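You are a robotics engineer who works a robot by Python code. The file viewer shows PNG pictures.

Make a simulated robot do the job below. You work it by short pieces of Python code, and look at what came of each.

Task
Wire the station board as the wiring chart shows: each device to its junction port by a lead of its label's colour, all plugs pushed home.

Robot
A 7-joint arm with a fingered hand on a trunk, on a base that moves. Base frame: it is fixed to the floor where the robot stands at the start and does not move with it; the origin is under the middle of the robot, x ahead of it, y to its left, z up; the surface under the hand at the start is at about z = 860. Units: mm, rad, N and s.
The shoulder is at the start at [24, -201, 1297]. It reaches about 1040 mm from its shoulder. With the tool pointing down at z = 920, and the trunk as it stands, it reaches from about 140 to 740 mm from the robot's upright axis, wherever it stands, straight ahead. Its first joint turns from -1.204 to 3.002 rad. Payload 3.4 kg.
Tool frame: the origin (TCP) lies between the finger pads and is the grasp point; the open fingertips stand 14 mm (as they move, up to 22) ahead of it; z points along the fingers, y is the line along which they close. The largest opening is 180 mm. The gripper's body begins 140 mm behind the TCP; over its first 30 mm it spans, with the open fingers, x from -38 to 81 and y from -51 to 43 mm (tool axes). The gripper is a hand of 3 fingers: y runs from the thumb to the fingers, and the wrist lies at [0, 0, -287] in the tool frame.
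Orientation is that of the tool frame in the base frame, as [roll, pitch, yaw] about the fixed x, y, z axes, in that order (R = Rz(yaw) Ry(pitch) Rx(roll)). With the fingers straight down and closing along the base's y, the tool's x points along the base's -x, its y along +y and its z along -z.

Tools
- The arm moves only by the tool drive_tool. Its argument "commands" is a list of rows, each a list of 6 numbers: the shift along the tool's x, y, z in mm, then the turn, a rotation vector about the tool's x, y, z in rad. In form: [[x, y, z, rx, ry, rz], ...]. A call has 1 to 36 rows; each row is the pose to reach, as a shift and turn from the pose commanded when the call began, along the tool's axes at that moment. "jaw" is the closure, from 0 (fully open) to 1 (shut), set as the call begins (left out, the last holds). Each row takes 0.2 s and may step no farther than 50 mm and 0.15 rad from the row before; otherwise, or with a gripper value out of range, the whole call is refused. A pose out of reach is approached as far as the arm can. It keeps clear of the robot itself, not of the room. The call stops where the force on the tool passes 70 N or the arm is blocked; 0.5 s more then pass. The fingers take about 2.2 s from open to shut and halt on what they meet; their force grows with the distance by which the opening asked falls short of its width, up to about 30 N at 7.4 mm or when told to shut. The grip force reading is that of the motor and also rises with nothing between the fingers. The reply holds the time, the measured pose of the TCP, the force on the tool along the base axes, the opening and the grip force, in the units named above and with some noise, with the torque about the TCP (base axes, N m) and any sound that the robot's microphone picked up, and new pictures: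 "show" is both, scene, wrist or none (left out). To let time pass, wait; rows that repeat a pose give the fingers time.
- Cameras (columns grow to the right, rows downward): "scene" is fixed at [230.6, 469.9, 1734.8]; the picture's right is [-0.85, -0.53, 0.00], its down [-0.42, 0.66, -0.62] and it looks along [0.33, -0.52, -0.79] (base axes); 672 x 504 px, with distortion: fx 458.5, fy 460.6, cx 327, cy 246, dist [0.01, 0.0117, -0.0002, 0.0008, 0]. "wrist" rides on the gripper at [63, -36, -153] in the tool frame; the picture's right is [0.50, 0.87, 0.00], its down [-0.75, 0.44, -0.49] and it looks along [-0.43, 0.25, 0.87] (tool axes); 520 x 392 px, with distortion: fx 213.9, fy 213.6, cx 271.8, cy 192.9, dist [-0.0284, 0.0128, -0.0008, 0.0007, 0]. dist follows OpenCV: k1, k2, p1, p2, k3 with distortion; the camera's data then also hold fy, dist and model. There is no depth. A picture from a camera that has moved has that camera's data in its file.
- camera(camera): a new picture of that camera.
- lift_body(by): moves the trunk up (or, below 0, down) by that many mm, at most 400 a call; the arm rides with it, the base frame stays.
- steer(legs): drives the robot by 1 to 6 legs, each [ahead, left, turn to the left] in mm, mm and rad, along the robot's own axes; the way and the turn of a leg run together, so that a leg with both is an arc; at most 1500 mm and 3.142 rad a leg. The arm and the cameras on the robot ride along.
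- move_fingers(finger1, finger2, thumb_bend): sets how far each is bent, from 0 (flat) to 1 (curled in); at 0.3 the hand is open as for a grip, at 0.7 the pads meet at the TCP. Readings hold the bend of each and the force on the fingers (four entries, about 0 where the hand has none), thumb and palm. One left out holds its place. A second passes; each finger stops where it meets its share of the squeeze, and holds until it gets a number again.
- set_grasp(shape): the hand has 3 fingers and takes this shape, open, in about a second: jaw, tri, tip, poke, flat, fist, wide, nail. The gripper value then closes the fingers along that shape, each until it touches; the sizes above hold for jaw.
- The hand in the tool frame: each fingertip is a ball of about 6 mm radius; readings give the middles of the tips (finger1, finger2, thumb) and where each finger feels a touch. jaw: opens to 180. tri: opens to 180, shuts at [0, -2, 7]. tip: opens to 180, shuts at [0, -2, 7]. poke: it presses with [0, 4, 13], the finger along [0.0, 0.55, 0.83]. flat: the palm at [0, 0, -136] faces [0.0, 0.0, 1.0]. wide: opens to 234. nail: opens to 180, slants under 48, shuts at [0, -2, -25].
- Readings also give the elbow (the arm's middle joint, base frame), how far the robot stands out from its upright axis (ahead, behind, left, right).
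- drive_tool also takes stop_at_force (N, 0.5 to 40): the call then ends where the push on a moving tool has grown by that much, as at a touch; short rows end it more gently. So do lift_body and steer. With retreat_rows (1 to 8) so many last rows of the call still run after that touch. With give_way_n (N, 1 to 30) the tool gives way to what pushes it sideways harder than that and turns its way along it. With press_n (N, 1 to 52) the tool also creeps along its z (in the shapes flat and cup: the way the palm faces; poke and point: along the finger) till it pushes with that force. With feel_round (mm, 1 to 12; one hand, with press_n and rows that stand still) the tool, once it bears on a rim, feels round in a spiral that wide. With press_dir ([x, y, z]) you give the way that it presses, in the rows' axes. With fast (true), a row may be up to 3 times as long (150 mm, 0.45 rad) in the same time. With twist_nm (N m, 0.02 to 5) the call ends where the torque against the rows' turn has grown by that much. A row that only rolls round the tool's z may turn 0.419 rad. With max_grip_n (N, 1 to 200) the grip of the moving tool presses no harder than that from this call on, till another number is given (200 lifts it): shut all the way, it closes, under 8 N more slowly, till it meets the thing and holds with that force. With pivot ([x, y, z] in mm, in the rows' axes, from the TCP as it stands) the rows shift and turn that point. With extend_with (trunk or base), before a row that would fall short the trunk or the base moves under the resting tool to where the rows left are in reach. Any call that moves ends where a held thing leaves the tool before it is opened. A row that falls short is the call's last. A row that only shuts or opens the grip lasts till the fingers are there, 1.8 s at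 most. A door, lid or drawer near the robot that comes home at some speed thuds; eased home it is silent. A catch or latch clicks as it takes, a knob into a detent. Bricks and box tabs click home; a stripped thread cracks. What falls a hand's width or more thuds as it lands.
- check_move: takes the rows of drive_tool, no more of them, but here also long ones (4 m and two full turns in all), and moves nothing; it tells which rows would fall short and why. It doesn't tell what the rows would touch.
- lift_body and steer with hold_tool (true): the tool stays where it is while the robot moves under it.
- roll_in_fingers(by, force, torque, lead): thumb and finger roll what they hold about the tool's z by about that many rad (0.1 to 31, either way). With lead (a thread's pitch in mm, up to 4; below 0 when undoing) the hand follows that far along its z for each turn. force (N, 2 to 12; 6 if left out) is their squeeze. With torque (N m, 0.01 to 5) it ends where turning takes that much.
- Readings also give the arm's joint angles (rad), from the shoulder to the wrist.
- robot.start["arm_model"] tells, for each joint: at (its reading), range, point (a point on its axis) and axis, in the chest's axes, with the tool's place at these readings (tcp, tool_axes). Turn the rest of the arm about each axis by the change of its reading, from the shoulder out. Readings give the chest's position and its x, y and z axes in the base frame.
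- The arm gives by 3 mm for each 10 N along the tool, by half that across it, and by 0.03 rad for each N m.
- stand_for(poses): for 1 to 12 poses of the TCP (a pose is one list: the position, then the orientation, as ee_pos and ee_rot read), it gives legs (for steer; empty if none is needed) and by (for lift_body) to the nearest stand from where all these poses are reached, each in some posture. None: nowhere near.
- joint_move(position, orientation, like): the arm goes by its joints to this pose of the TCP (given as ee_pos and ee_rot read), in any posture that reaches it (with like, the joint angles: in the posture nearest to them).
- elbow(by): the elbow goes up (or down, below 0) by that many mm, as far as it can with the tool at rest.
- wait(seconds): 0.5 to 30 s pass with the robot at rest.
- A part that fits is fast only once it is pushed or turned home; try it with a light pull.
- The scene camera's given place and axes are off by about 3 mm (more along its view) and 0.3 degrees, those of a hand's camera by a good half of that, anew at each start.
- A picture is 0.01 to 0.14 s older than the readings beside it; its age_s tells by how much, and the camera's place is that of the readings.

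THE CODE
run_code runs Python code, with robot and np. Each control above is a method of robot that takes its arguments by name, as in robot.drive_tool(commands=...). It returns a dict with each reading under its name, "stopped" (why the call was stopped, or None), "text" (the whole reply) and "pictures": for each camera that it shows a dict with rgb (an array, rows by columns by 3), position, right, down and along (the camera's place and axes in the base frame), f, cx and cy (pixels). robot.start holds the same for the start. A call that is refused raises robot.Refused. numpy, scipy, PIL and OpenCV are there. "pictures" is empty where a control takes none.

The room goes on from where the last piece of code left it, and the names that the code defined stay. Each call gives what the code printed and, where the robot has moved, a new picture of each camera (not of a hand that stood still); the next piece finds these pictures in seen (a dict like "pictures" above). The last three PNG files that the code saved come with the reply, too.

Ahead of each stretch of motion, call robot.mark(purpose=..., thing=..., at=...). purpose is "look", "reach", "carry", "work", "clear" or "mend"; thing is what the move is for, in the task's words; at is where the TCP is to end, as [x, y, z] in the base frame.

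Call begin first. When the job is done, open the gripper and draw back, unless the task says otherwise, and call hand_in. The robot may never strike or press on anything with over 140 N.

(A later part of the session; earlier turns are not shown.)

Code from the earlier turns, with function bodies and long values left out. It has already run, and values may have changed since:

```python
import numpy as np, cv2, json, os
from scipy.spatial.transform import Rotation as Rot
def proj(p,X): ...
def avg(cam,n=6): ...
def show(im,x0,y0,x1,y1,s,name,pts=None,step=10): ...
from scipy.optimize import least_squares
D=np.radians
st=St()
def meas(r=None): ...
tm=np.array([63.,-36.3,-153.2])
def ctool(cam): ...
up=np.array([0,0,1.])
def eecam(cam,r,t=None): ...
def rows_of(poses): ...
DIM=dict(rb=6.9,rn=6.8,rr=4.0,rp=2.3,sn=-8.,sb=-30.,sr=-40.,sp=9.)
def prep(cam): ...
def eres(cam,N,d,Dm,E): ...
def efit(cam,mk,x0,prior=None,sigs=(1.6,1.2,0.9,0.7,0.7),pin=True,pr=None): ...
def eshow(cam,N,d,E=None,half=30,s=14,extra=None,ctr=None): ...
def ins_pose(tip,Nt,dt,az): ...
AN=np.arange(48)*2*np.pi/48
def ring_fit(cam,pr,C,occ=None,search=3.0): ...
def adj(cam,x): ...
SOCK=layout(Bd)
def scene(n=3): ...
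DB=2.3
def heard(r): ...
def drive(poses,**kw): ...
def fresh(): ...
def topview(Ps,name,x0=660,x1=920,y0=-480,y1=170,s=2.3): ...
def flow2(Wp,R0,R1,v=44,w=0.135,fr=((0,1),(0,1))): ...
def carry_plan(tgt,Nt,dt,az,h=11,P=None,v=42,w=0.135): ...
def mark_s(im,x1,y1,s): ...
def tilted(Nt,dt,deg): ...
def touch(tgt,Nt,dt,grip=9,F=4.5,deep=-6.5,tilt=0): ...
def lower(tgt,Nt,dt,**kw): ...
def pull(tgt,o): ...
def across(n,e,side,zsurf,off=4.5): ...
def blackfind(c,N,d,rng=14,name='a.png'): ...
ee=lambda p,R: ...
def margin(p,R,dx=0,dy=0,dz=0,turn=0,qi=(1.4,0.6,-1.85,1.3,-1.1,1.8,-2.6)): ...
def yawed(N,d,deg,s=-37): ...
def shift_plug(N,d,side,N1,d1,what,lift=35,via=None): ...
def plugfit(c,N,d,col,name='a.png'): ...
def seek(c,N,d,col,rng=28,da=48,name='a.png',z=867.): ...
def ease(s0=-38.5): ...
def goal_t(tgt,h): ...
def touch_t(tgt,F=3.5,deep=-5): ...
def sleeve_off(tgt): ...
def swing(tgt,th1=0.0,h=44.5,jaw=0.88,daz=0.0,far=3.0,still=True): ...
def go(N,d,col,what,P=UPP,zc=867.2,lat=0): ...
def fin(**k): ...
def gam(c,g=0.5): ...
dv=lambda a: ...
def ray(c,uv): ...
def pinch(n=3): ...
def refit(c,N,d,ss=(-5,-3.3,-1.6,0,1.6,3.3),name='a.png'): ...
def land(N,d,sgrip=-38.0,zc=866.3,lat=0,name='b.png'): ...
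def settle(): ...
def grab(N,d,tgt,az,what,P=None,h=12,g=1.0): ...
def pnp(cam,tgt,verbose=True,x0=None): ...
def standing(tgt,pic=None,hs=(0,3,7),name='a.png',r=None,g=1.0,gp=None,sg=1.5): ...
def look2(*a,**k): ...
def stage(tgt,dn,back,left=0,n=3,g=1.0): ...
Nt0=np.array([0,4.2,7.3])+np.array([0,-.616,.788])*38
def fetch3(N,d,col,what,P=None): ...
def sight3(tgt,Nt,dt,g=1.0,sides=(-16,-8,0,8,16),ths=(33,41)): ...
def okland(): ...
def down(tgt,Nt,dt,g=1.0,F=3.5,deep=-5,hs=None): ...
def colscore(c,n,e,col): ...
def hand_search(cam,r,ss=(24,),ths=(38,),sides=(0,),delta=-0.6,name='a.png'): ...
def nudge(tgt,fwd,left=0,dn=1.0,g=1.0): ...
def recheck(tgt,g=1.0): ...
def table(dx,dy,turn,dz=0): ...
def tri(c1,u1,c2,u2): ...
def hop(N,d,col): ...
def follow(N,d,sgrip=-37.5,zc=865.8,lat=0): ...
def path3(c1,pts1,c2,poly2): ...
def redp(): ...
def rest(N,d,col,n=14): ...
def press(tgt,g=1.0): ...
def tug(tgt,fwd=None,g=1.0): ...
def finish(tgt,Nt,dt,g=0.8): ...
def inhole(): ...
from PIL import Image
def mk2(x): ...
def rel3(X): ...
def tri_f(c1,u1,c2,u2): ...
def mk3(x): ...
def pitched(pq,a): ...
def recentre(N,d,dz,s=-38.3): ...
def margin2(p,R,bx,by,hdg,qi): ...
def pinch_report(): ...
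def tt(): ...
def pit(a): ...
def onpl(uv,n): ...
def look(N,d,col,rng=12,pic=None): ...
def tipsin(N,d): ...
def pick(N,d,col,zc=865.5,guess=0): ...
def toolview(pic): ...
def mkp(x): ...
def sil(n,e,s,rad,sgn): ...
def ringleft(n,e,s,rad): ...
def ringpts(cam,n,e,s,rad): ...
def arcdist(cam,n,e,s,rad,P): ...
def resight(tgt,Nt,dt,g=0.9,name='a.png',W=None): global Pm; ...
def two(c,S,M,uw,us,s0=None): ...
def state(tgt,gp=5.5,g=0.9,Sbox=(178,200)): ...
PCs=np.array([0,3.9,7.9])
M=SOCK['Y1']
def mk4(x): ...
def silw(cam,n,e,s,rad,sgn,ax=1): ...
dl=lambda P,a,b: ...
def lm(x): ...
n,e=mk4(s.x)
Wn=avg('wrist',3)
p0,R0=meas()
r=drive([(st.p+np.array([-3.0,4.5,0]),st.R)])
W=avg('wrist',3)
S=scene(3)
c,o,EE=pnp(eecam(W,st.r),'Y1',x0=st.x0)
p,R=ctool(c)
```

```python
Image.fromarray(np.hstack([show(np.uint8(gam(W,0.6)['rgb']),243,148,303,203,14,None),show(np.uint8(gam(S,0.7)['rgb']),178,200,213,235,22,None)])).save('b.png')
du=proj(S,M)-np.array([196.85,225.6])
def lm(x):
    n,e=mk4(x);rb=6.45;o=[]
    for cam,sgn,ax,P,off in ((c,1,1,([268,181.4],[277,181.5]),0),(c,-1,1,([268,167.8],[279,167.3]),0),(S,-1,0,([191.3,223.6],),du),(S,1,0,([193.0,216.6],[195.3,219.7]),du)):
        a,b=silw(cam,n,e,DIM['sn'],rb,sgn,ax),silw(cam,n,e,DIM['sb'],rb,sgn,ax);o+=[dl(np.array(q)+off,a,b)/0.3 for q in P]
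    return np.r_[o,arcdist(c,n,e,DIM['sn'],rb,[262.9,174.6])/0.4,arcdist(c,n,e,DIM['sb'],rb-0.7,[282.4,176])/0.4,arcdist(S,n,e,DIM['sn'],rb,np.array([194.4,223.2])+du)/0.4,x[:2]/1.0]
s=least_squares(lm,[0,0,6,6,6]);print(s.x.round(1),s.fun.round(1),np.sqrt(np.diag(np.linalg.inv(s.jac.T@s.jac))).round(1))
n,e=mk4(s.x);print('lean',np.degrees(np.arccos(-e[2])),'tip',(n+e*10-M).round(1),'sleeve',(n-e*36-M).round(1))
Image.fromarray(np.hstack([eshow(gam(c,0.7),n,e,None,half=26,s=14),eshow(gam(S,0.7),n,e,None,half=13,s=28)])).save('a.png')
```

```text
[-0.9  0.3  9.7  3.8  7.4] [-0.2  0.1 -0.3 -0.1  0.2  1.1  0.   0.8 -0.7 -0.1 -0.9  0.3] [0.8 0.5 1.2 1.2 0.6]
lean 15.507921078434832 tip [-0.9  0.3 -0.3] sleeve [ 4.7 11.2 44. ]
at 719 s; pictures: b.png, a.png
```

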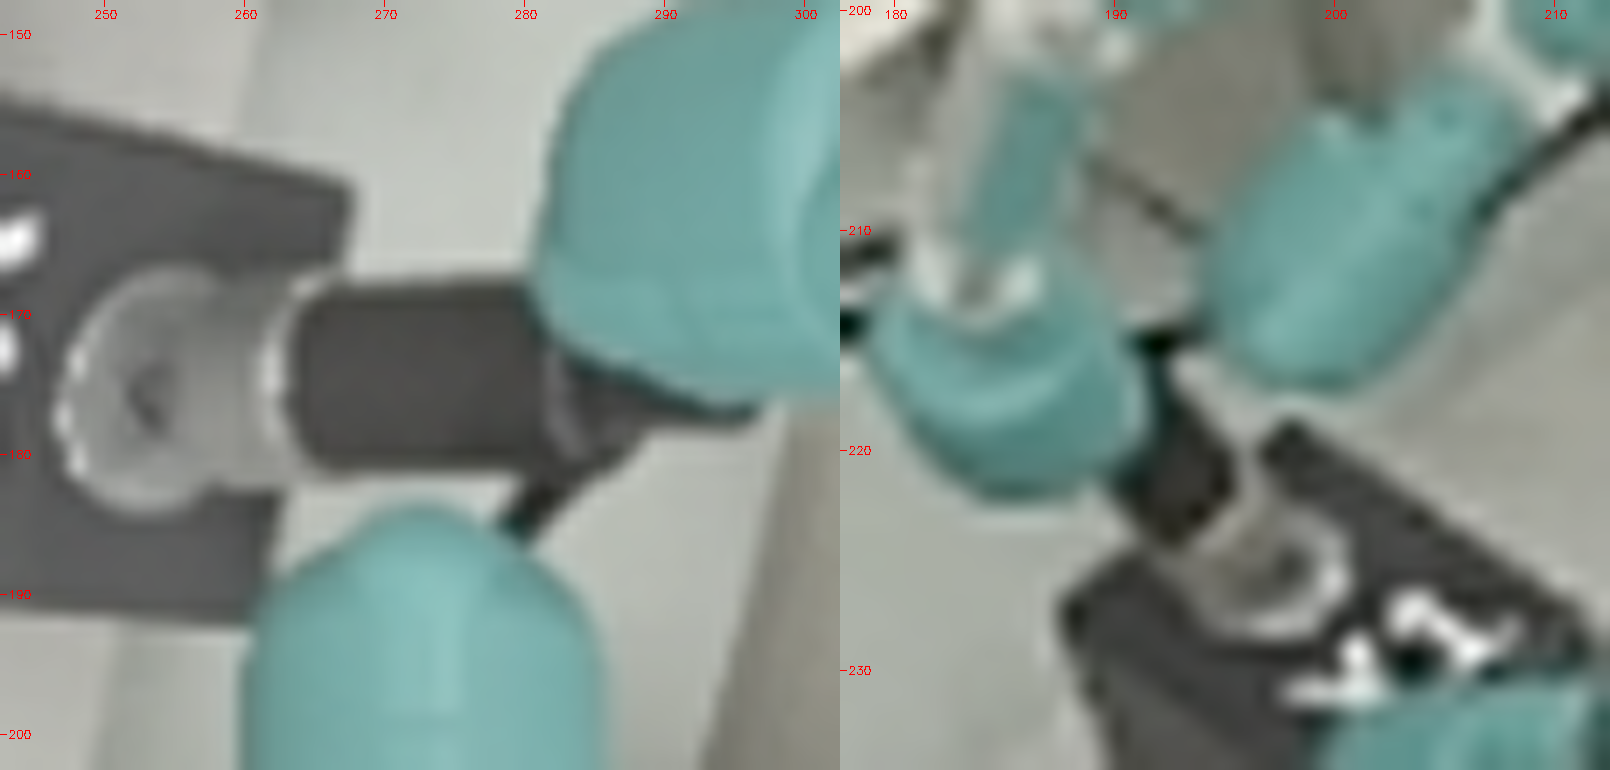

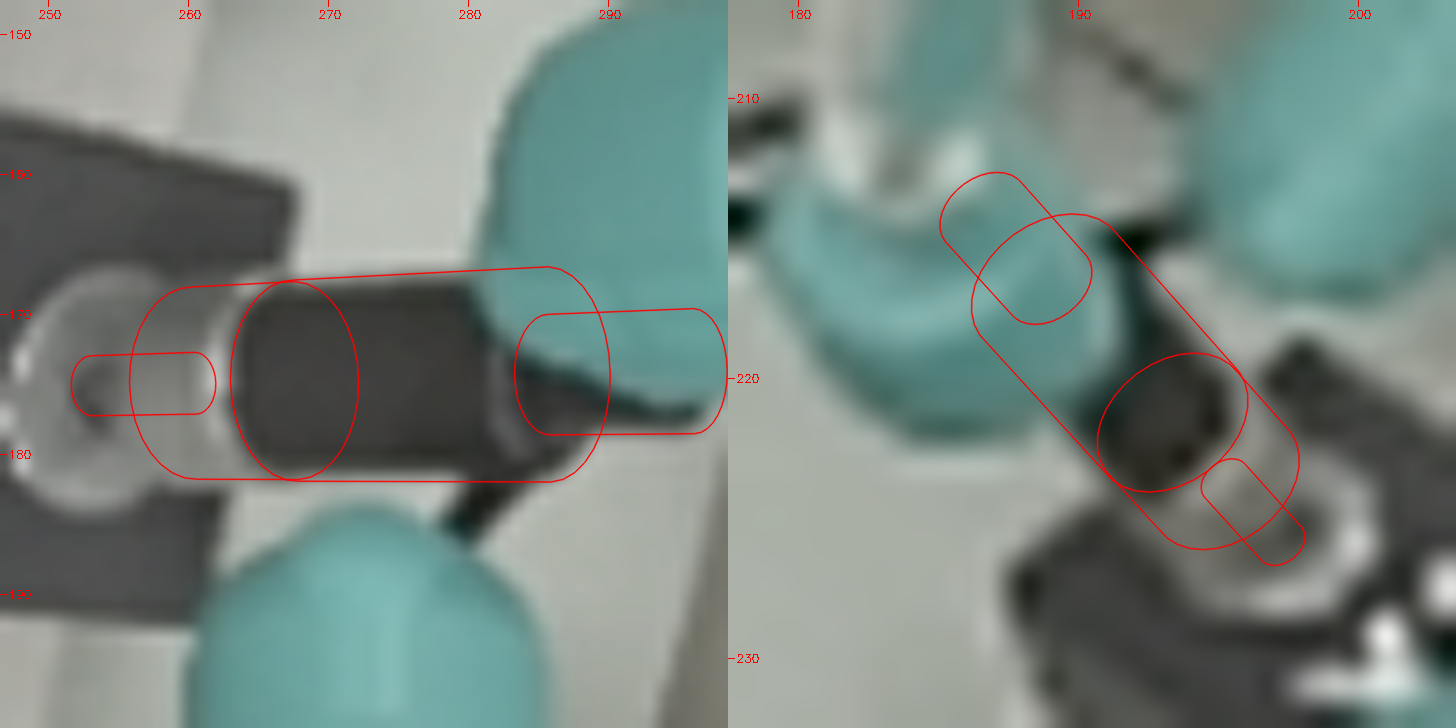

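```python
cA,WA=c,W;nA,eA=n,e
az2=D(-22);dts=np.array([np.sin(D(4)),-np.sin(D(36.5))*np.cos(D(4)),np.cos(D(36.5))*np.cos(D(4))]);_,R2=ins_pose(M,Nt0,dts,az2)
print(R2.round(2))
hd=np.array([-np.cos(az2),np.sin(az2),0]);slv=M+np.array([6.3,10.8,42.5])
p,R=meas();st.p,st.R=p,R;st.dp=ctool(c)[0]-p
L2=R2@(PCs-tm);L2/=np.linalg.norm(L2)
pin2=slv+up*0.7-st.dp-L2*2.5-R2@PCs;pre2=pin2+hd*13
c0=p+R@PCs;c2=pre2+R2@PCs;rv=Rot.from_matrix(R.T@R2).as_rotvec();print((c2-c0).round(1),np.degrees(np.linalg.norm(rv)));ps=[]
for a,b in ((.15,.2),(.42,.48),(.7,.76),(.92,.94),(1,1)):
    Rk=R@Rot.from_rotvec(rv*b).as_matrix();ck=c0+(c2-c0)*a;ps.append((ck-Rk@PCs,Rk))
    print([(ps[-1][0]+Rk@np.array(x)+st.dp+L2*2.5-M).round(1).tolist() for x in ((13.3,7.3,7.4),(-13,7.5,7.4))],[(ps[-1][0]+Rk@np.array(x)).round(0).tolist() for x in ((0,-36,7.6),(0,-48,-22),(0,-72,-72))])
t=robot.check_move(commands=rows_of(ps+[(pin2-up*25,R2)]))['text'];print(t)
```

```text
[[-0.46  0.69  0.55]
 [ 0.89  0.41  0.22]
 [-0.07  0.59 -0.8 ]]
[ 4.4 -3.7  2.3] 44.02394492589868
[[-7.2, 20.9, 47.9], [-6.7, -4.0, 39.4]] [[827.0, 49.0, 931.0], [799.0, 43.0, 946.0], [750.0, 35.0, 970.0]]
[[-8.2, 20.9, 46.8], [-3.5, -4.5, 42.0]] [[828.0, 40.0, 931.0], [801.0, 32.0, 946.0], [753.0, 18.0, 970.0]]
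[[-9.2, 20.3, 45.6], [-0.3, -4.5, 44.5]] [[831.0, 30.0, 931.0], [805.0, 20.0, 947.0], [759.0, 3.0, 972.0]]
[[-9.7, 19.4, 44.9], [1.7, -4.3, 46.1]] [[834.0, 24.0, 932.0], [808.0, 13.0, 949.0], [764.0, -7.0, 974.0]]
[[-9.8, 19.0, 44.7], [2.4, -4.2, 46.6]] [[835.0, 22.0, 933.0], [810.0, 11.0, 949.0], [765.0, -10.0, 975.0]]
every row is in reach
fingertips at the last pose, as now bent (base frame): [[870.0, 56.0, 932.0], [883.0, 33.0, 934.0], [846.0, 26.0, 907.0]]
at 719 s; pictures: scene, wrist
```

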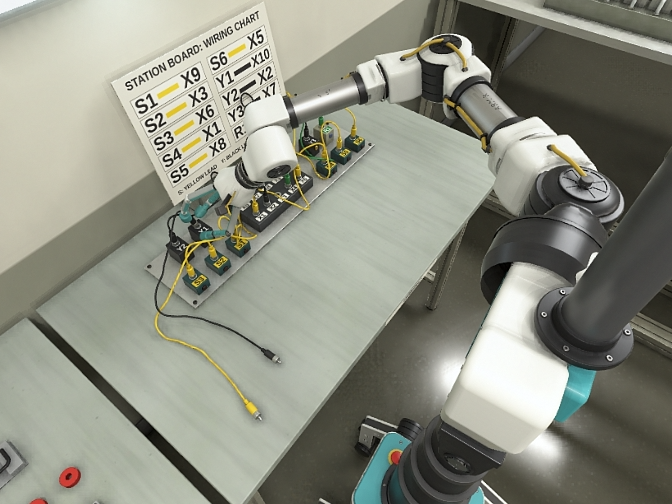

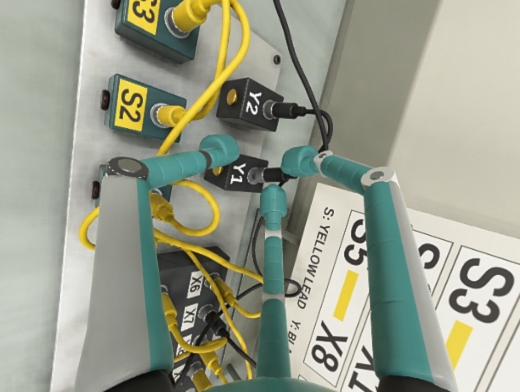

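```python
az2=D(-11);_,R2=ins_pose(M,Nt0,dts,az2);hd=np.array([-np.cos(az2),np.sin(az2),0])
L2=R2@(PCs-tm);L2/=np.linalg.norm(L2)
pin2=slv+up*0.7-st.dp-L2*2.5-R2@PCs;pre2=pin2+hd*12
c0=p+R@PCs;c2=pre2+R2@PCs;rv=Rot.from_matrix(R.T@R2).as_rotvec();ps=[]
for a,b in ((.15,.2),(.42,.45),(.7,.7),(.92,.92),(1,1)):
    Rk=R@Rot.from_rotvec(rv*b).as_matrix();ck=c0+(c2-c0)*a;ps.append((ck-Rk@PCs,Rk))
r=drive(ps);st.az=az2;print(r['time'],r['ee_pos'],r['force'],r['finger forces'],r['fingertips'])
W=avg('wrist',3);S=scene(3);c,o,EE=pnp(eecam(W,st.r),'Y1',x0=st.x0);st.cam=c;p,R=ctool(c);print((p+np.array(r['fingertips'])@R.T-M).round(1))
Image.fromarray(np.hstack([eshow(gam(c,0.7),nA,eA,None,half=26,s=14),eshow(gam(S,0.7),nA,eA,None,half=13,s=28)])).save('a.png')
Image.fromarray(np.hstack([show(np.uint8(gam(W,0.6)['rgb']),238,135,298,190,14,None),show(np.uint8(gam(S,0.7)['rgb']),178,200,213,235,22,None)])).save('b.png')
```

```text
720.7 [853.2, 37.9, 959.5] [-0.1, 1.3, 0.1] [0.0, 0.1, 0.0, 0.0, 0.1, 0.0] [[13.5, 7.0, 7.4], [-12.9, 7.9, 7.5], [-0.4, -36.3, 7.6]]
pnp [ 0.66  1.9  -0.27  2.41 -1.05  3.89] {'X3': 0.04, 'X10': 0.04, 'Y1': 0.01} TCP shift [ 0.89  2.66 -0.21]
[[-10.7  22.   45.8]
 [ -2.5  -3.   48. ]
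 [-39.5  -2.9  20.8]]
at 721 s; pictures: scene, wrist, a.png, b.png
```

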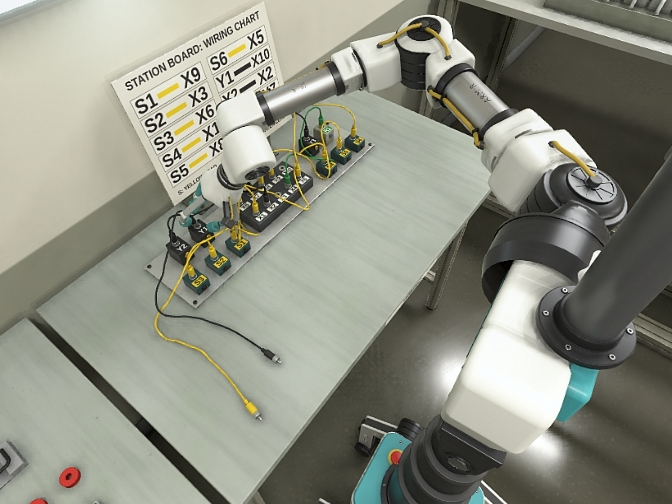

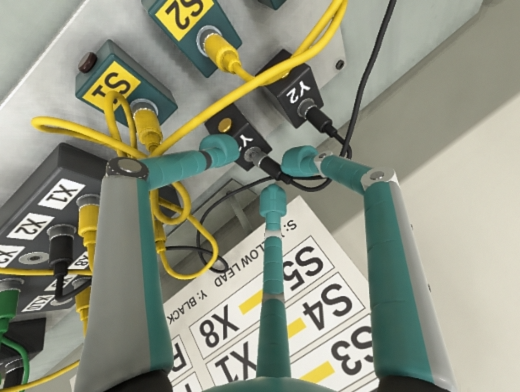

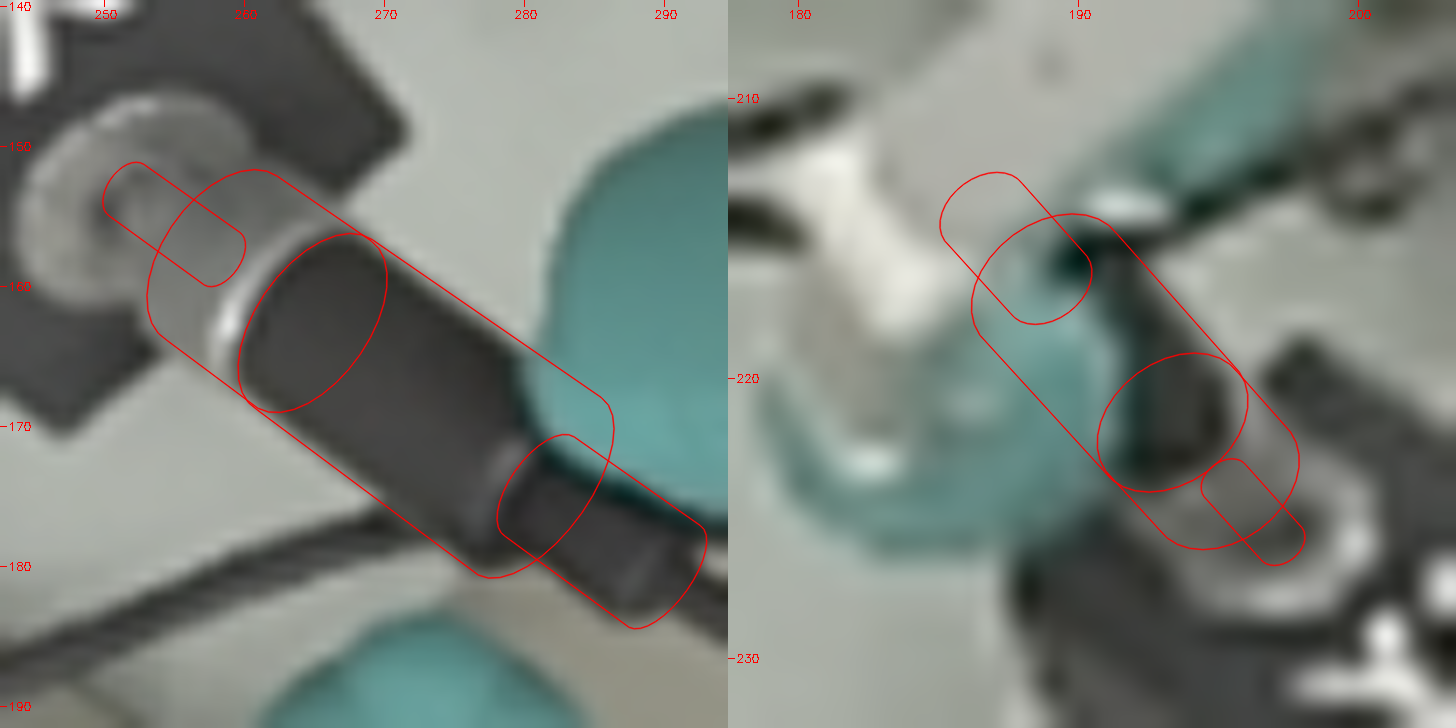

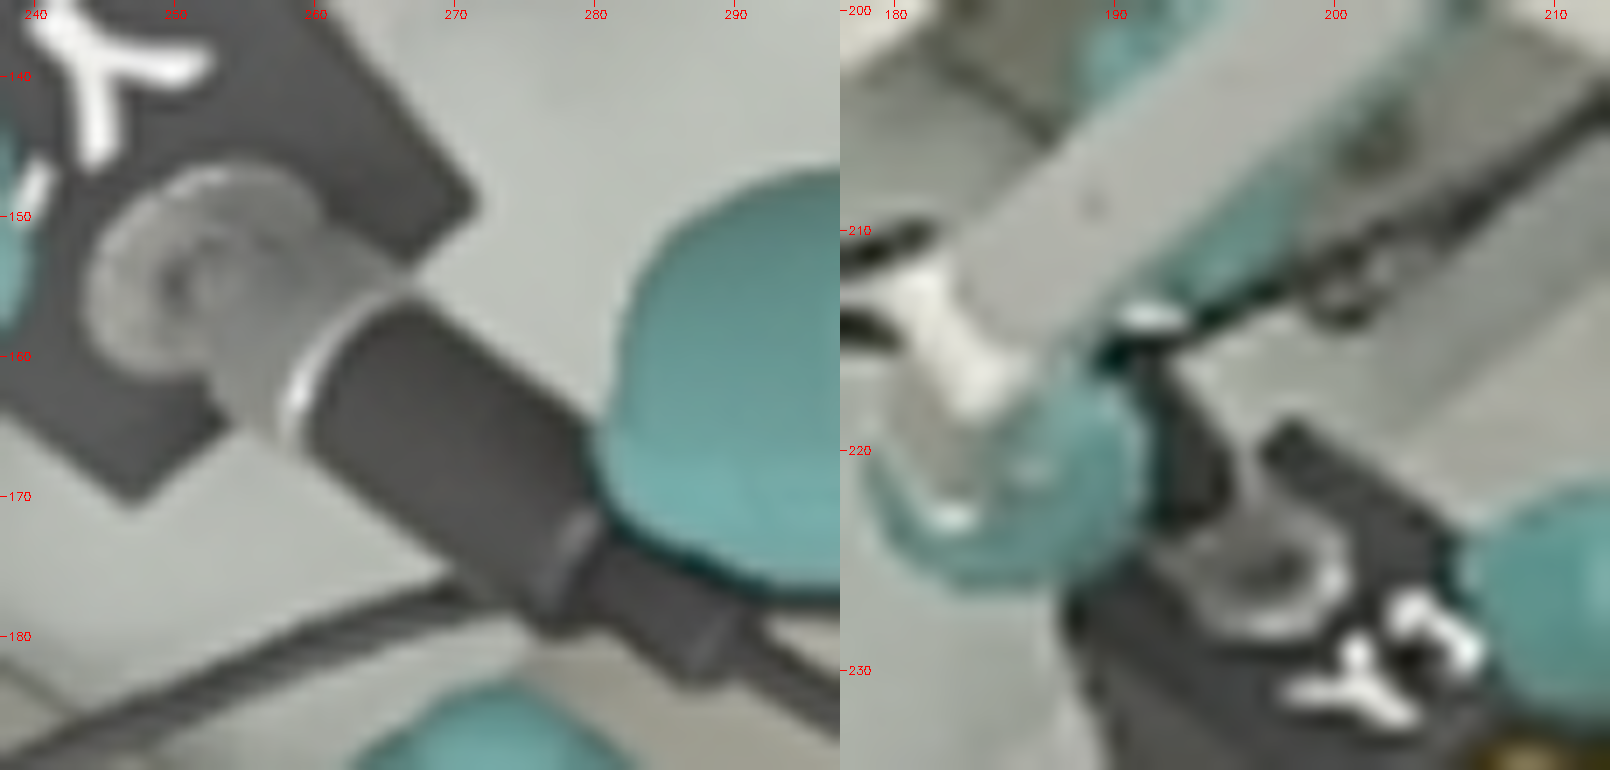

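```python
p0,R0=st.p.copy(),st.R.copy();sh=np.array([13.2,2.6,0.8])
r=drive([(p0+sh*a,R0) for a in (.35,.7,.93,1)]);print(r['time'],r['ee_pos'],r['force'],r['finger forces'])
W=avg('wrist',3);S=scene(3);c,o,EE=pnp(eecam(W,st.r),'Y1',x0=st.x0);st.cam=c;p,R=ctool(c)
print('closed pinch would be at',(p+R@PCs+L2*2.5-M).round(1))
Image.fromarray(np.hstack([eshow(gam(c,0.7),nA,eA,None,half=26,s=14,extra=[proj(c,p+R@PCs)]),eshow(gam(S,0.7),nA,eA,None,half=13,s=28)])).save('a.png')
```

```text
721.8 [867.8, 41.6, 959.8] [-0.9, 0.1, 1.1] [0.0, 0.0, 0.1, 0.0, 0.0, 0.0]
no rings
closed pinch would be at [ 7.2 11.8 42.6]
at 722 s; pictures: scene, wrist, a.png
```

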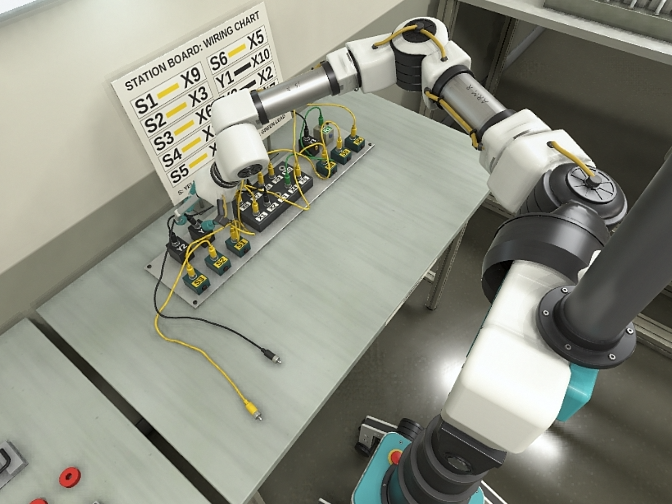

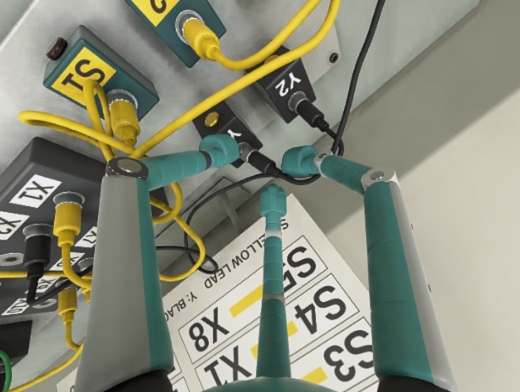

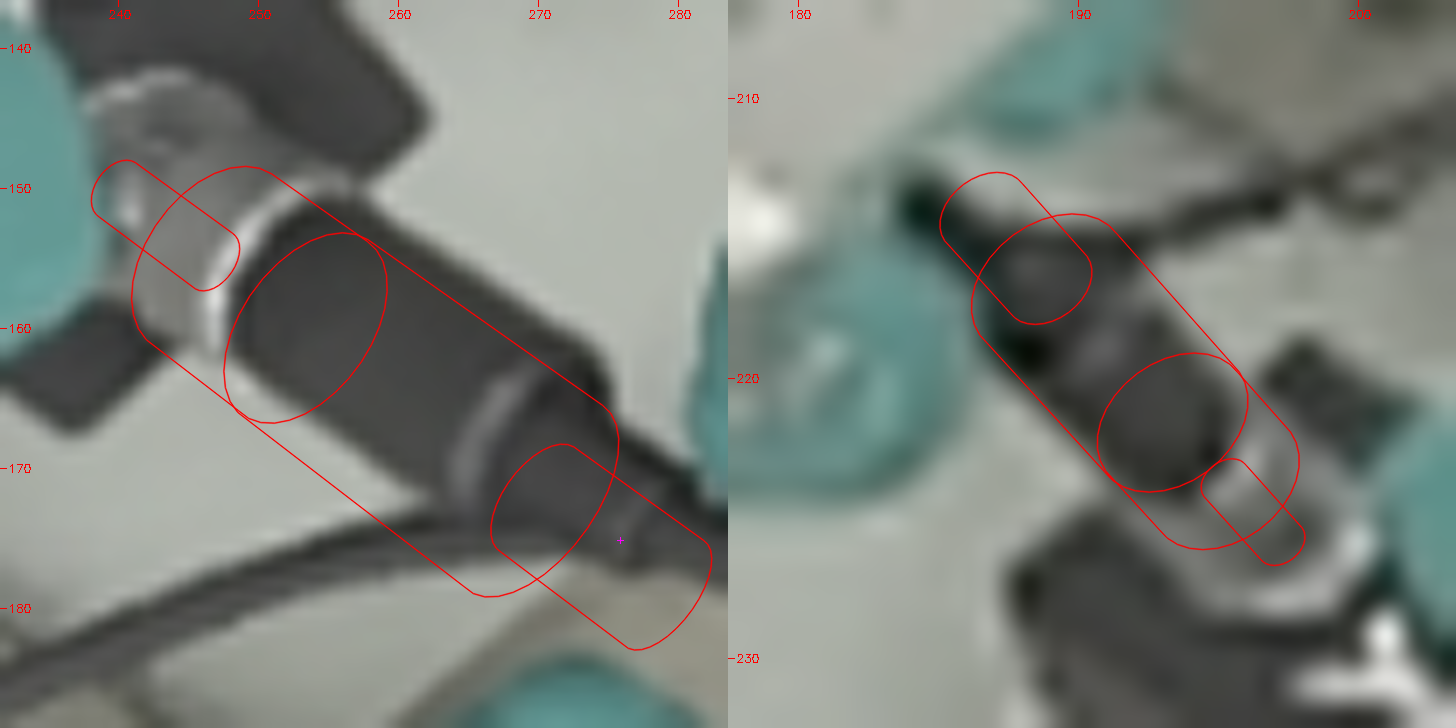

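```python
c0=eecam(W,st.r)
for u0 in ((241.3,149.2),):
    x0=st.x0.copy();s_=least_squares(lambda x:np.r_[(proj(adj(c0,x),M)-u0)/0.1,(x-x0)/np.array([1.3,1.3,1.3,4,4,4])],x0);c=adj(c0,s_.x)
    C,E,rms=ring_fit(c,prep(c),M,search=2.0);print(None if C is None else (proj(c,C),len(E),rms))
    if C is not None and len(E)>12:
        u0=proj(c,C);s_=least_squares(lambda x:np.r_[(proj(adj(c0,x),M)-u0)/0.1,(x-x0)/np.array([1.3,1.3,1.3,4,4,4])],x0);c=adj(c0,s_.x)
st.cam=c;p,R=ctool(c);print('shift',p-meas()[0])
Image.fromarray(np.hstack([show(np.uint8(gam(W,0.6)['rgb']),230,132,290,187,14,None,pts=proj(c,M+9*np.c_[np.cos(AN),np.sin(AN),0*AN][::3])),show(np.uint8(gam(S,0.7)['rgb']),178,200,213,235,22,None)])).save('b.png')
best=[];cg=c;pr=prep(cg)
for h in (6.5,8,9.5):
  for tx in (0,3):
    (n,e),x,E,rms=efit(cg,mk4,[0,0,h,tx,7.5],prior=lambda x:np.r_[x[:2]/0.6,(x[2]-8.5)/2,(x[3]-2)/3,(x[4]-7.5)/3],pin=False,pr=pr,sigs=(1.6,1.1,0.8))
    res=np.abs(eres(cg,n,e,DIM,E))/np.sqrt(E[3]);best.append(((E[3]*np.exp(-(res/0.45)**2)).sum(),n,e,E,rms,x))
best.sort(key=lambda b:-b[0])
for b_ in best:print(round(b_[0]),np.round(b_[5],1),(b_[1]-b_[2]*36.5-M).round(1))
sc,n,e,E,rms,x=best[0]
print('closed pinch would be at',(p+R@PCs+L2*2.5-M).round(1))
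Image.fromarray(np.hstack([eshow(gam(c,0.7),n,e,E,half=26,s=14,extra=[proj(c,p+R@PCs)]),eshow(gam(S,0.7),n,e,None,half=13,s=28)])).save('a.png')
```

```text
(array([241.24, 149.81]), 22, np.float64(0.1756009972132317))
shift [ 0.37  1.68 -0.61]
56 [0.1 0.3 7.7 2.3 8.7] [ 3.3 12.6 42.3]
56 [0.1 0.3 7.6 2.4 8.7] [ 3.5 12.6 42.3]
55 [0.1 0.1 7.7 2.3 8.8] [ 3.4 12.6 42.3]
55 [0.1 0.2 7.7 2.3 8.8] [ 3.3 12.6 42.3]
55 [0.1 0.2 7.8 2.1 8.8] [ 3.1 12.6 42.4]
40 [ 0.   0.2  8.6 -0.6  8.7] [-0.8 12.7 43.3]
closed pinch would be at [ 7.2 10.6 42.9]
at 722 s; pictures: b.png, a.png
```

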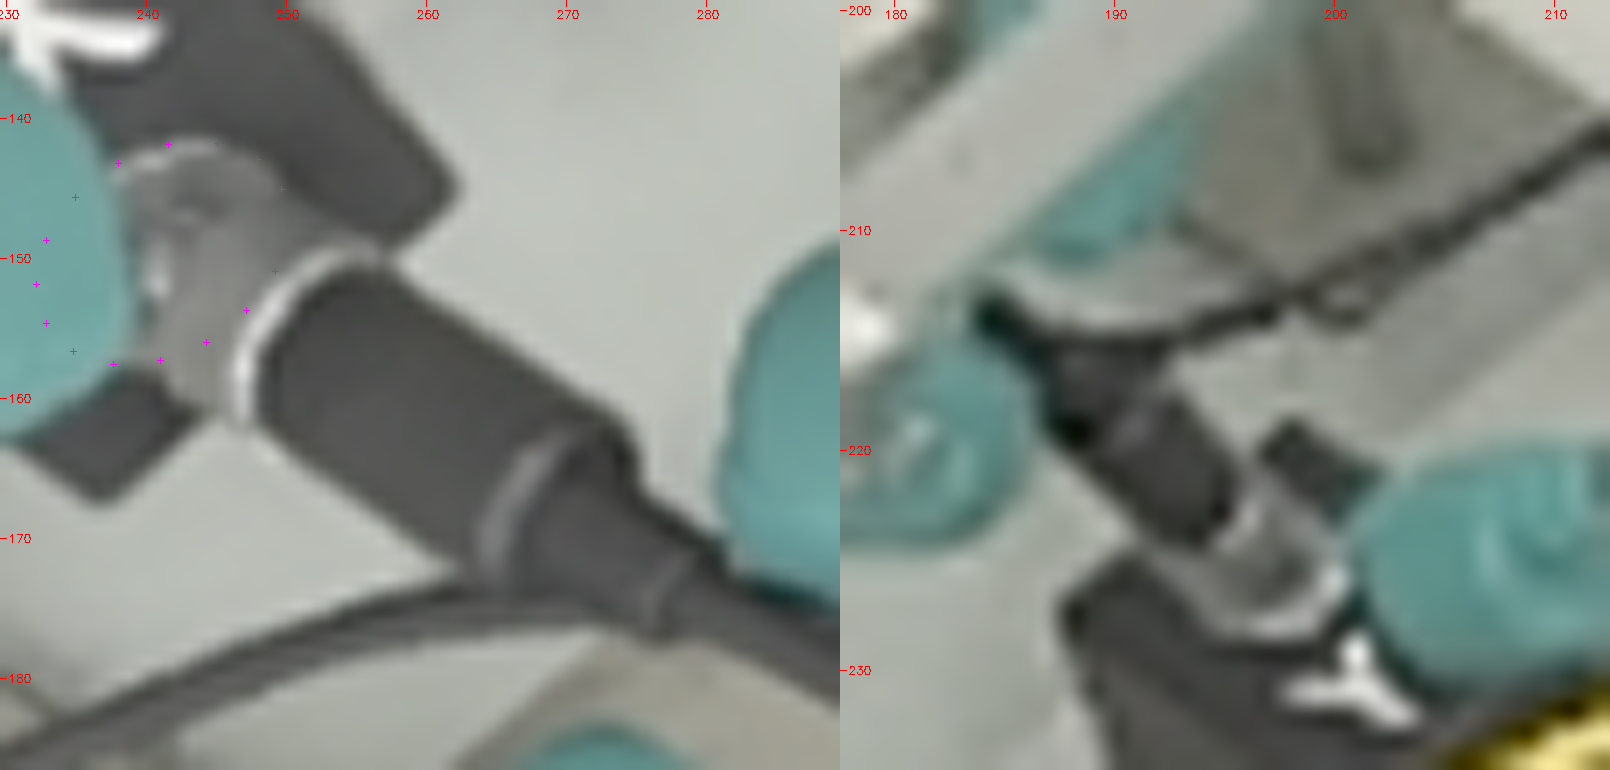

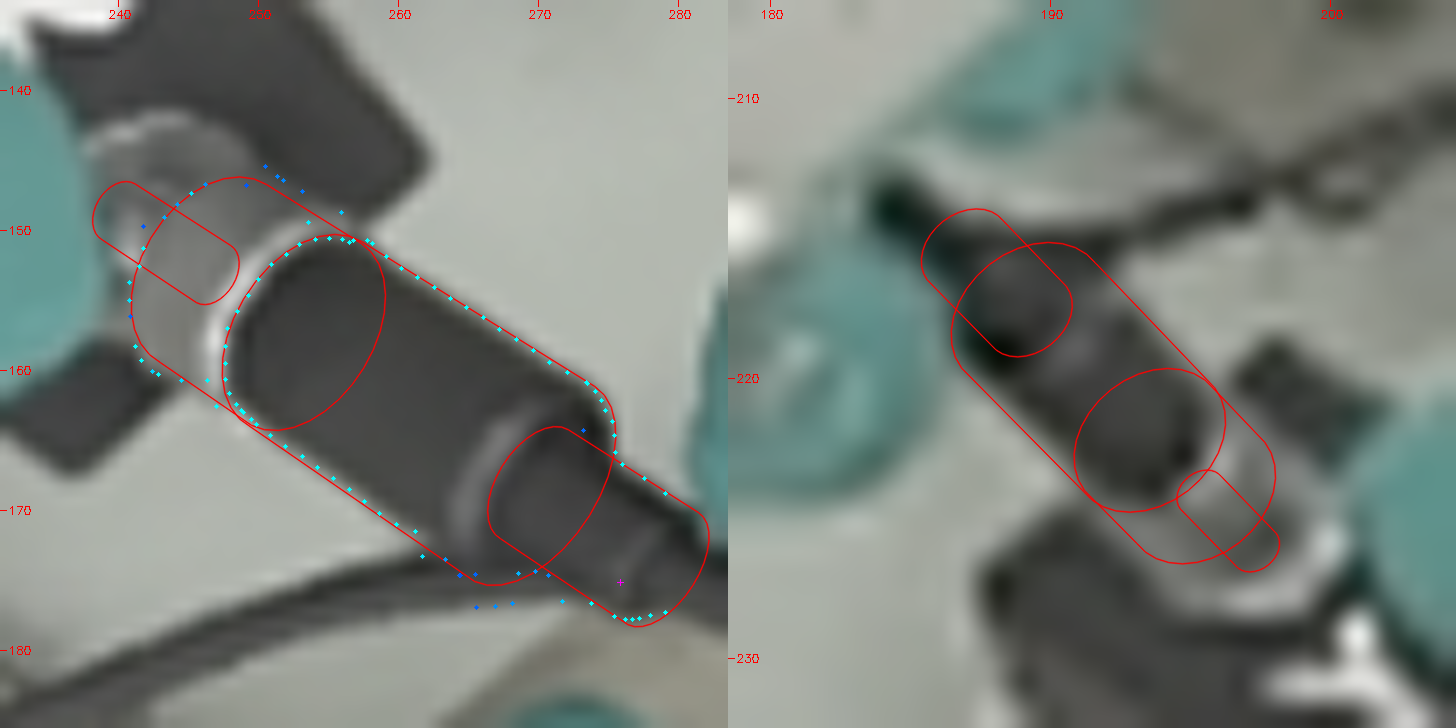

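```python
st.x0=s_.x.copy()
r=drive([(st.p+np.array([-3.5,1.6,-0.3]),st.R)],max_grip_n=11);print(r['ee_pos'])
fin(finger1=0.695,finger2=0.695)
def state2(tgt,x,g=1.0):
    global M
    M=SOCK[tgt];r=st.r;print(r['time'],r['ee_pos'],'F',r['force'],'ff',r['finger forces'][:2],r['fingertips'][:2],heard(r))
    W=avg('wrist',2);S=scene(2);c,o,EE=pnp(eecam(W,st.r),tgt,x0=st.x0);st.cam=c;p,R=ctool(c);st.dp=p-meas()[0];cg=gam(c,g);pr=prep(cg);best=[]
    for dh,tx,ty in ((0,0,0),(-1.5,0,0),(1.5,0,0),(0,2.5,0),(0,-2.5,0),(0,0,2),(0,0,-2)):
        (n,e),x_,E,rms=efit(cg,mk4,[0,0,x[0]+dh,x[1]+tx,x[2]+ty],prior=lambda y:np.r_[y[:2]/0.5,(y[2]-x[0])/2,(y[3]-x[1])/3,(y[4]-x[2])/3],pin=False,pr=pr,sigs=(1.6,1.1,0.8))
        res=np.abs(eres(cg,n,e,DIM,E))/np.sqrt(E[3]);best.append(((E[3]*np.exp(-(res/0.45)**2)).sum(),n,e,E,rms,x_))
    best.sort(key=lambda b:-b[0]);sc,n,e,E,rms,x_=best[0];T=np.array(r['fingertips'][:2]);P=T.mean(0);Lt=(P-tm)/np.linalg.norm(P-tm)
    st.slv=n-e*36.5-M;st.pin=p+R@(P+Lt*DB)-M
    print('score %.0f gap %.1f'%(sc,x_[2]),'sleeve',st.slv.round(1),'pinch',st.pin.round(1),'hw %.1f'%(np.linalg.norm(T[0]-T[1])/2),'touch-tip',((np.array(r['touch'][:2])-T)@R.T).round(1).tolist() if r.get('touch') and r['touch'][0] and r['touch'][1] else None)
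    Image.fromarray(np.hstack([eshow(gam(c,0.7),n,e,E,half=26,s=14),eshow(gam(S,0.7),n,e,None,half=13,s=28)])).save('a.png');return x_[2:]
x=state2('Y1',[7.5,2.3,8.7])
```

```text
[865.2, 43.5, 959.1]
   724.0 [0.69, 0.68, 0.56] [0.5, 0.0] [[6.5, 3.4, 6.9], [-8.8, 6.7, 8.6]] [[3.6, 1.9, 4.3], None, None] z [955.1 956.8] Fz 1.08
724.0 [865.2, 43.3, 959.1] F [0.2, -0.2, 0.9] ff [0.5, 0.0] [[6.5, 3.4, 6.9], [-8.8, 6.7, 8.6]] []
pnp [ 0.08  0.94 -0.69  1.23 -0.14  2.33] {'Y1': 0.01} TCP shift [ 0.18  1.37 -0.71]
score 49 gap 5.4 sleeve [ 3.4 12.9 39.5] pinch [ 5.3 11.2 43.1] hw 7.9 touch-tip None
at 725 s; pictures: scene, wrist, a.png
```

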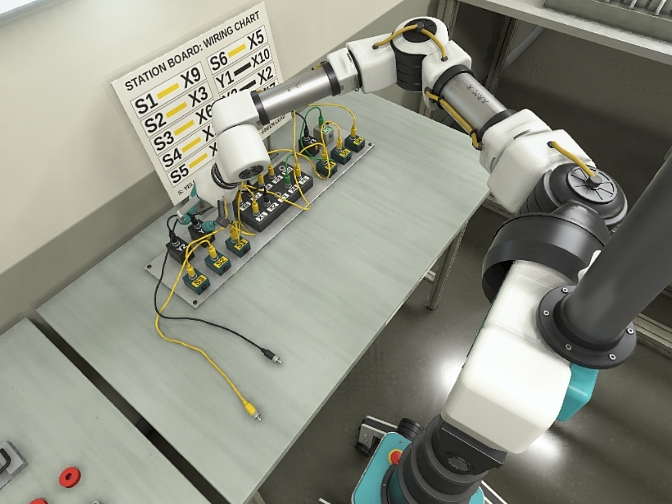

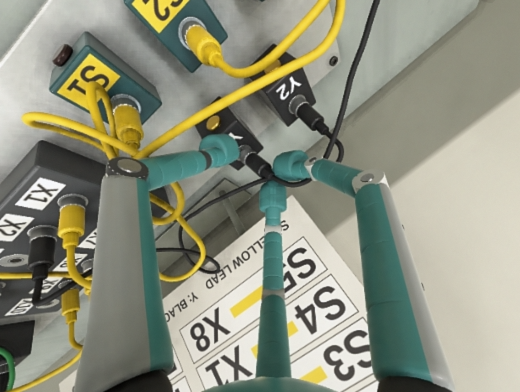

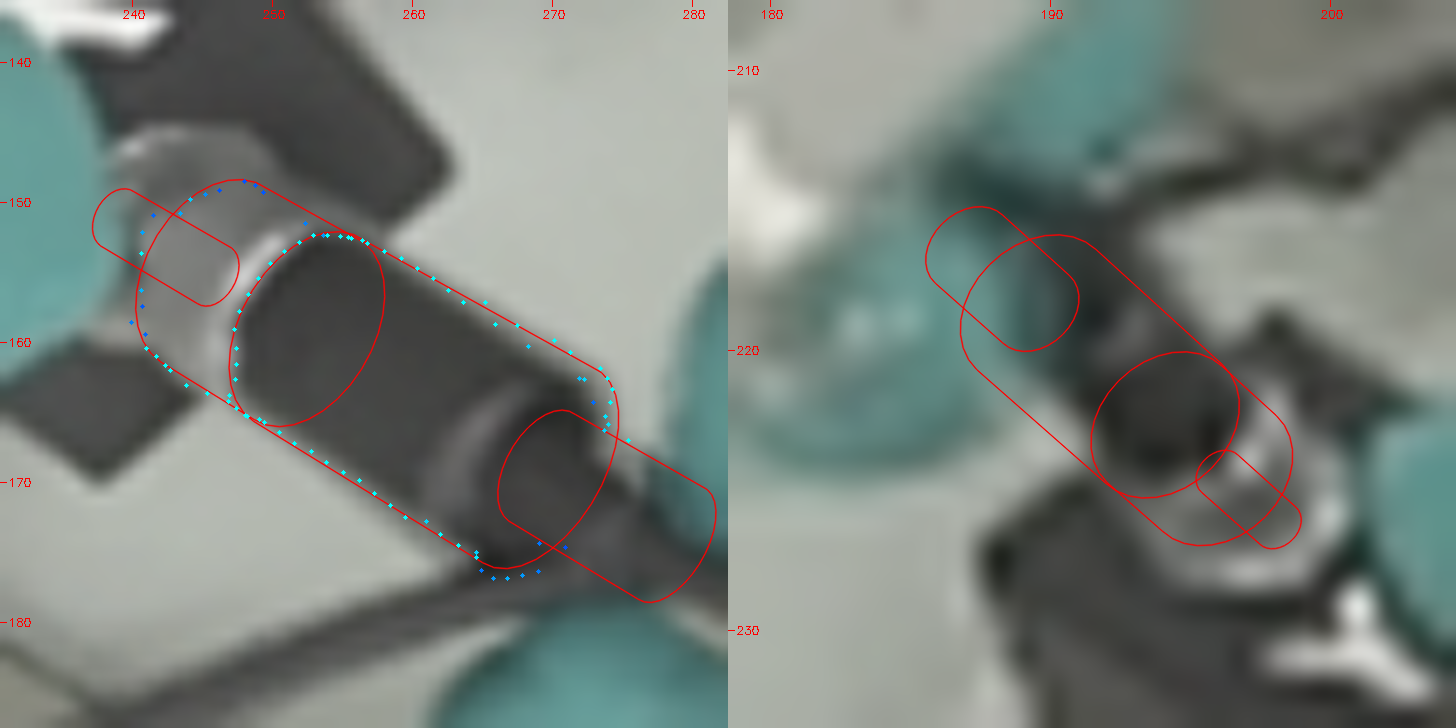

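```python
x=state2('Y1',[5.5,2,8.5])
W=avg('wrist',2);S=scene(2)
Image.fromarray(np.hstack([show(np.uint8(gam(W,0.6)['rgb']),230,132,300,195,12,None)[:756],show(np.uint8(gam(S,0.7)['rgb']),176,200,212,236,21,None)])).save('b.png')
```

```text
724.0 [865.2, 43.3, 959.1] F [0.2, -0.2, 0.9] ff [0.5, 0.0] [[6.5, 3.4, 6.9], [-8.8, 6.7, 8.6]] []
pnp [ 0.21  1.   -0.59  1.27 -0.46  2.47] {'Y1': 0.01} TCP shift [ 0.34  1.46 -0.57]
score 48 gap 5.1 sleeve [ 2.7 11.2 39.9] pinch [ 5.5 11.3 43.3] hw 7.9 touch-tip None
at 729 s; pictures: a.png, b.png
```

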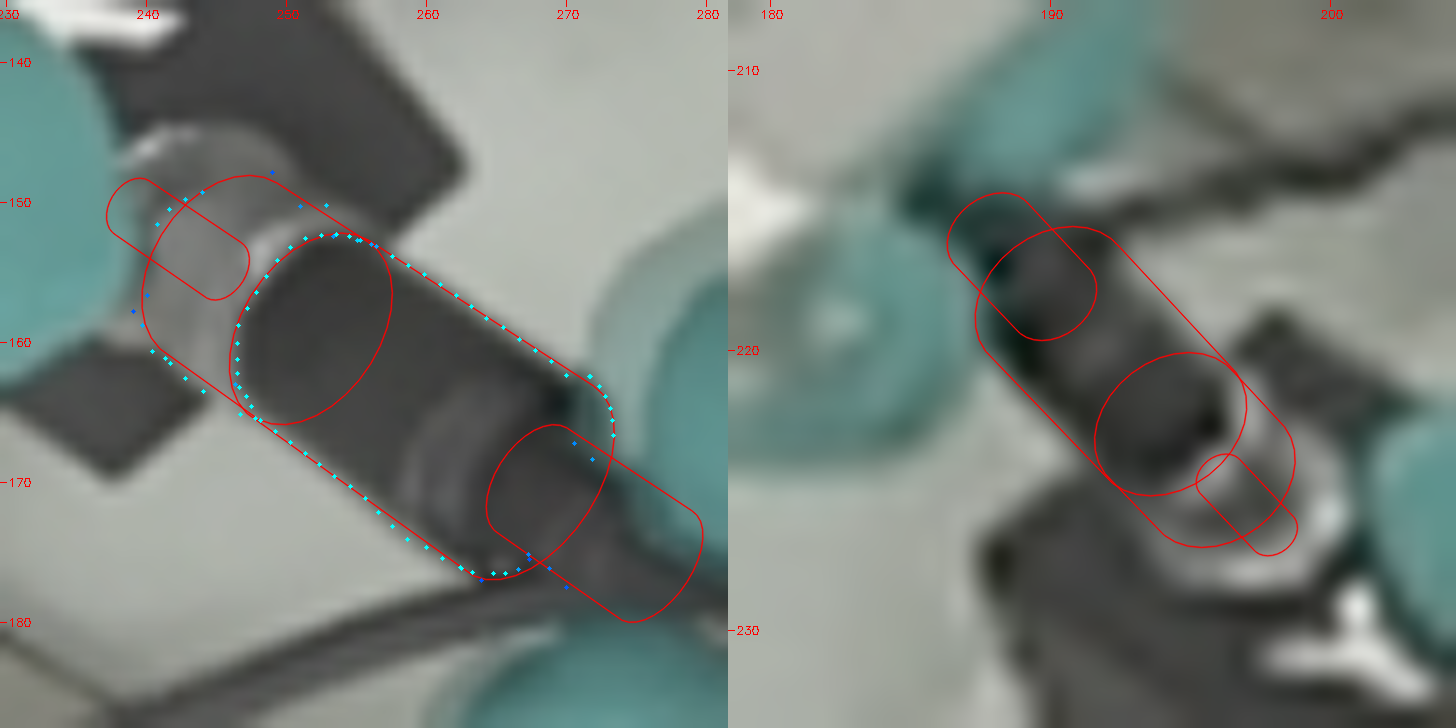

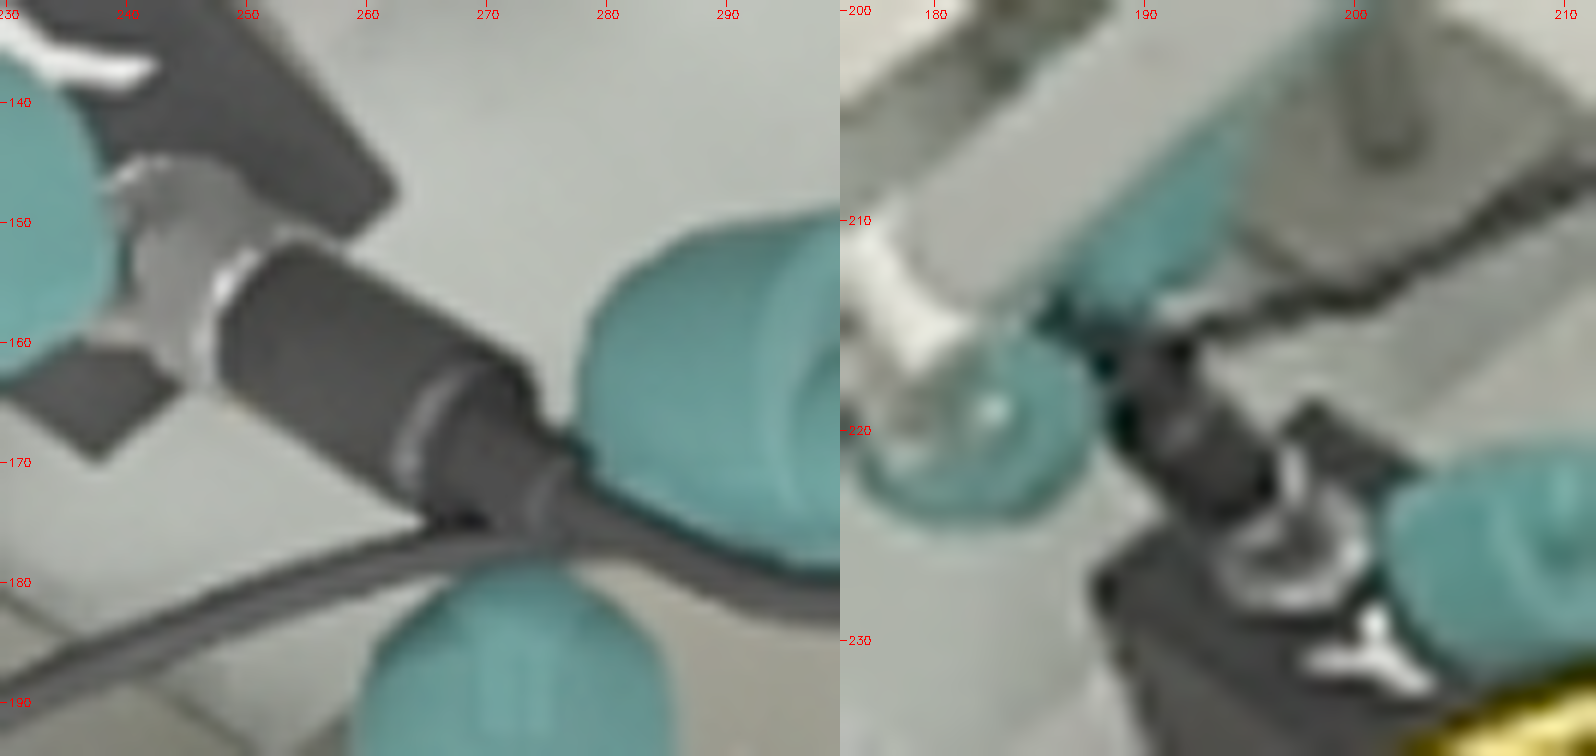

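```python
import inspect
W=robot.camera(camera='wrist');print({k:v for k,v in W.items() if k not in('pictures','text')});print(W.get('text'))
```

```text
{'stopped': None, 'taken': ''}
taken
at 729 s; pictures: none, as the robot has not moved
```

```python
x=state2('Y1',[5,2,9]);print(x);print(st.r['bend'],st.r['fingertips'],st.p,meas()[0])
S=scene(2);W=avg('wrist',2)
Image.fromarray(S['rgb']).resize((1344,1008),Image.LANCZOS).save('b.png');Image.fromarray(np.uint8(gam(W,0.7)['rgb'])).resize((1300,980),Image.LANCZOS).save('c.png')
```

```text
724.0 [865.2, 43.3, 959.1] F [0.2, -0.2, 0.9] ff [0.5, 0.0] [[6.5, 3.4, 6.9], [-8.8, 6.7, 8.6]] []
pnp [-0.24  1.39 -0.34  1.55 -0.11  0.2 ] {'X10': 0.04, 'Y1': 0.03} TCP shift [-0.22  1.56 -0.37]
score 52 gap 5.1 sleeve [ 4.  13.2 39.2] pinch [ 4.9 11.4 43.5] hw 7.9 touch-tip None
[ 5.1   3.1  10.09]
[0.69, 0.68, 0.56] [[6.5, 3.4, 6.9], [-8.8, 6.7, 8.6], [-0.4, -36.3, 7.6]] [864.85  43.71 960.67] [865.2  43.3 959.1]
at 729 s; pictures: a.png, b.png, c.png
```

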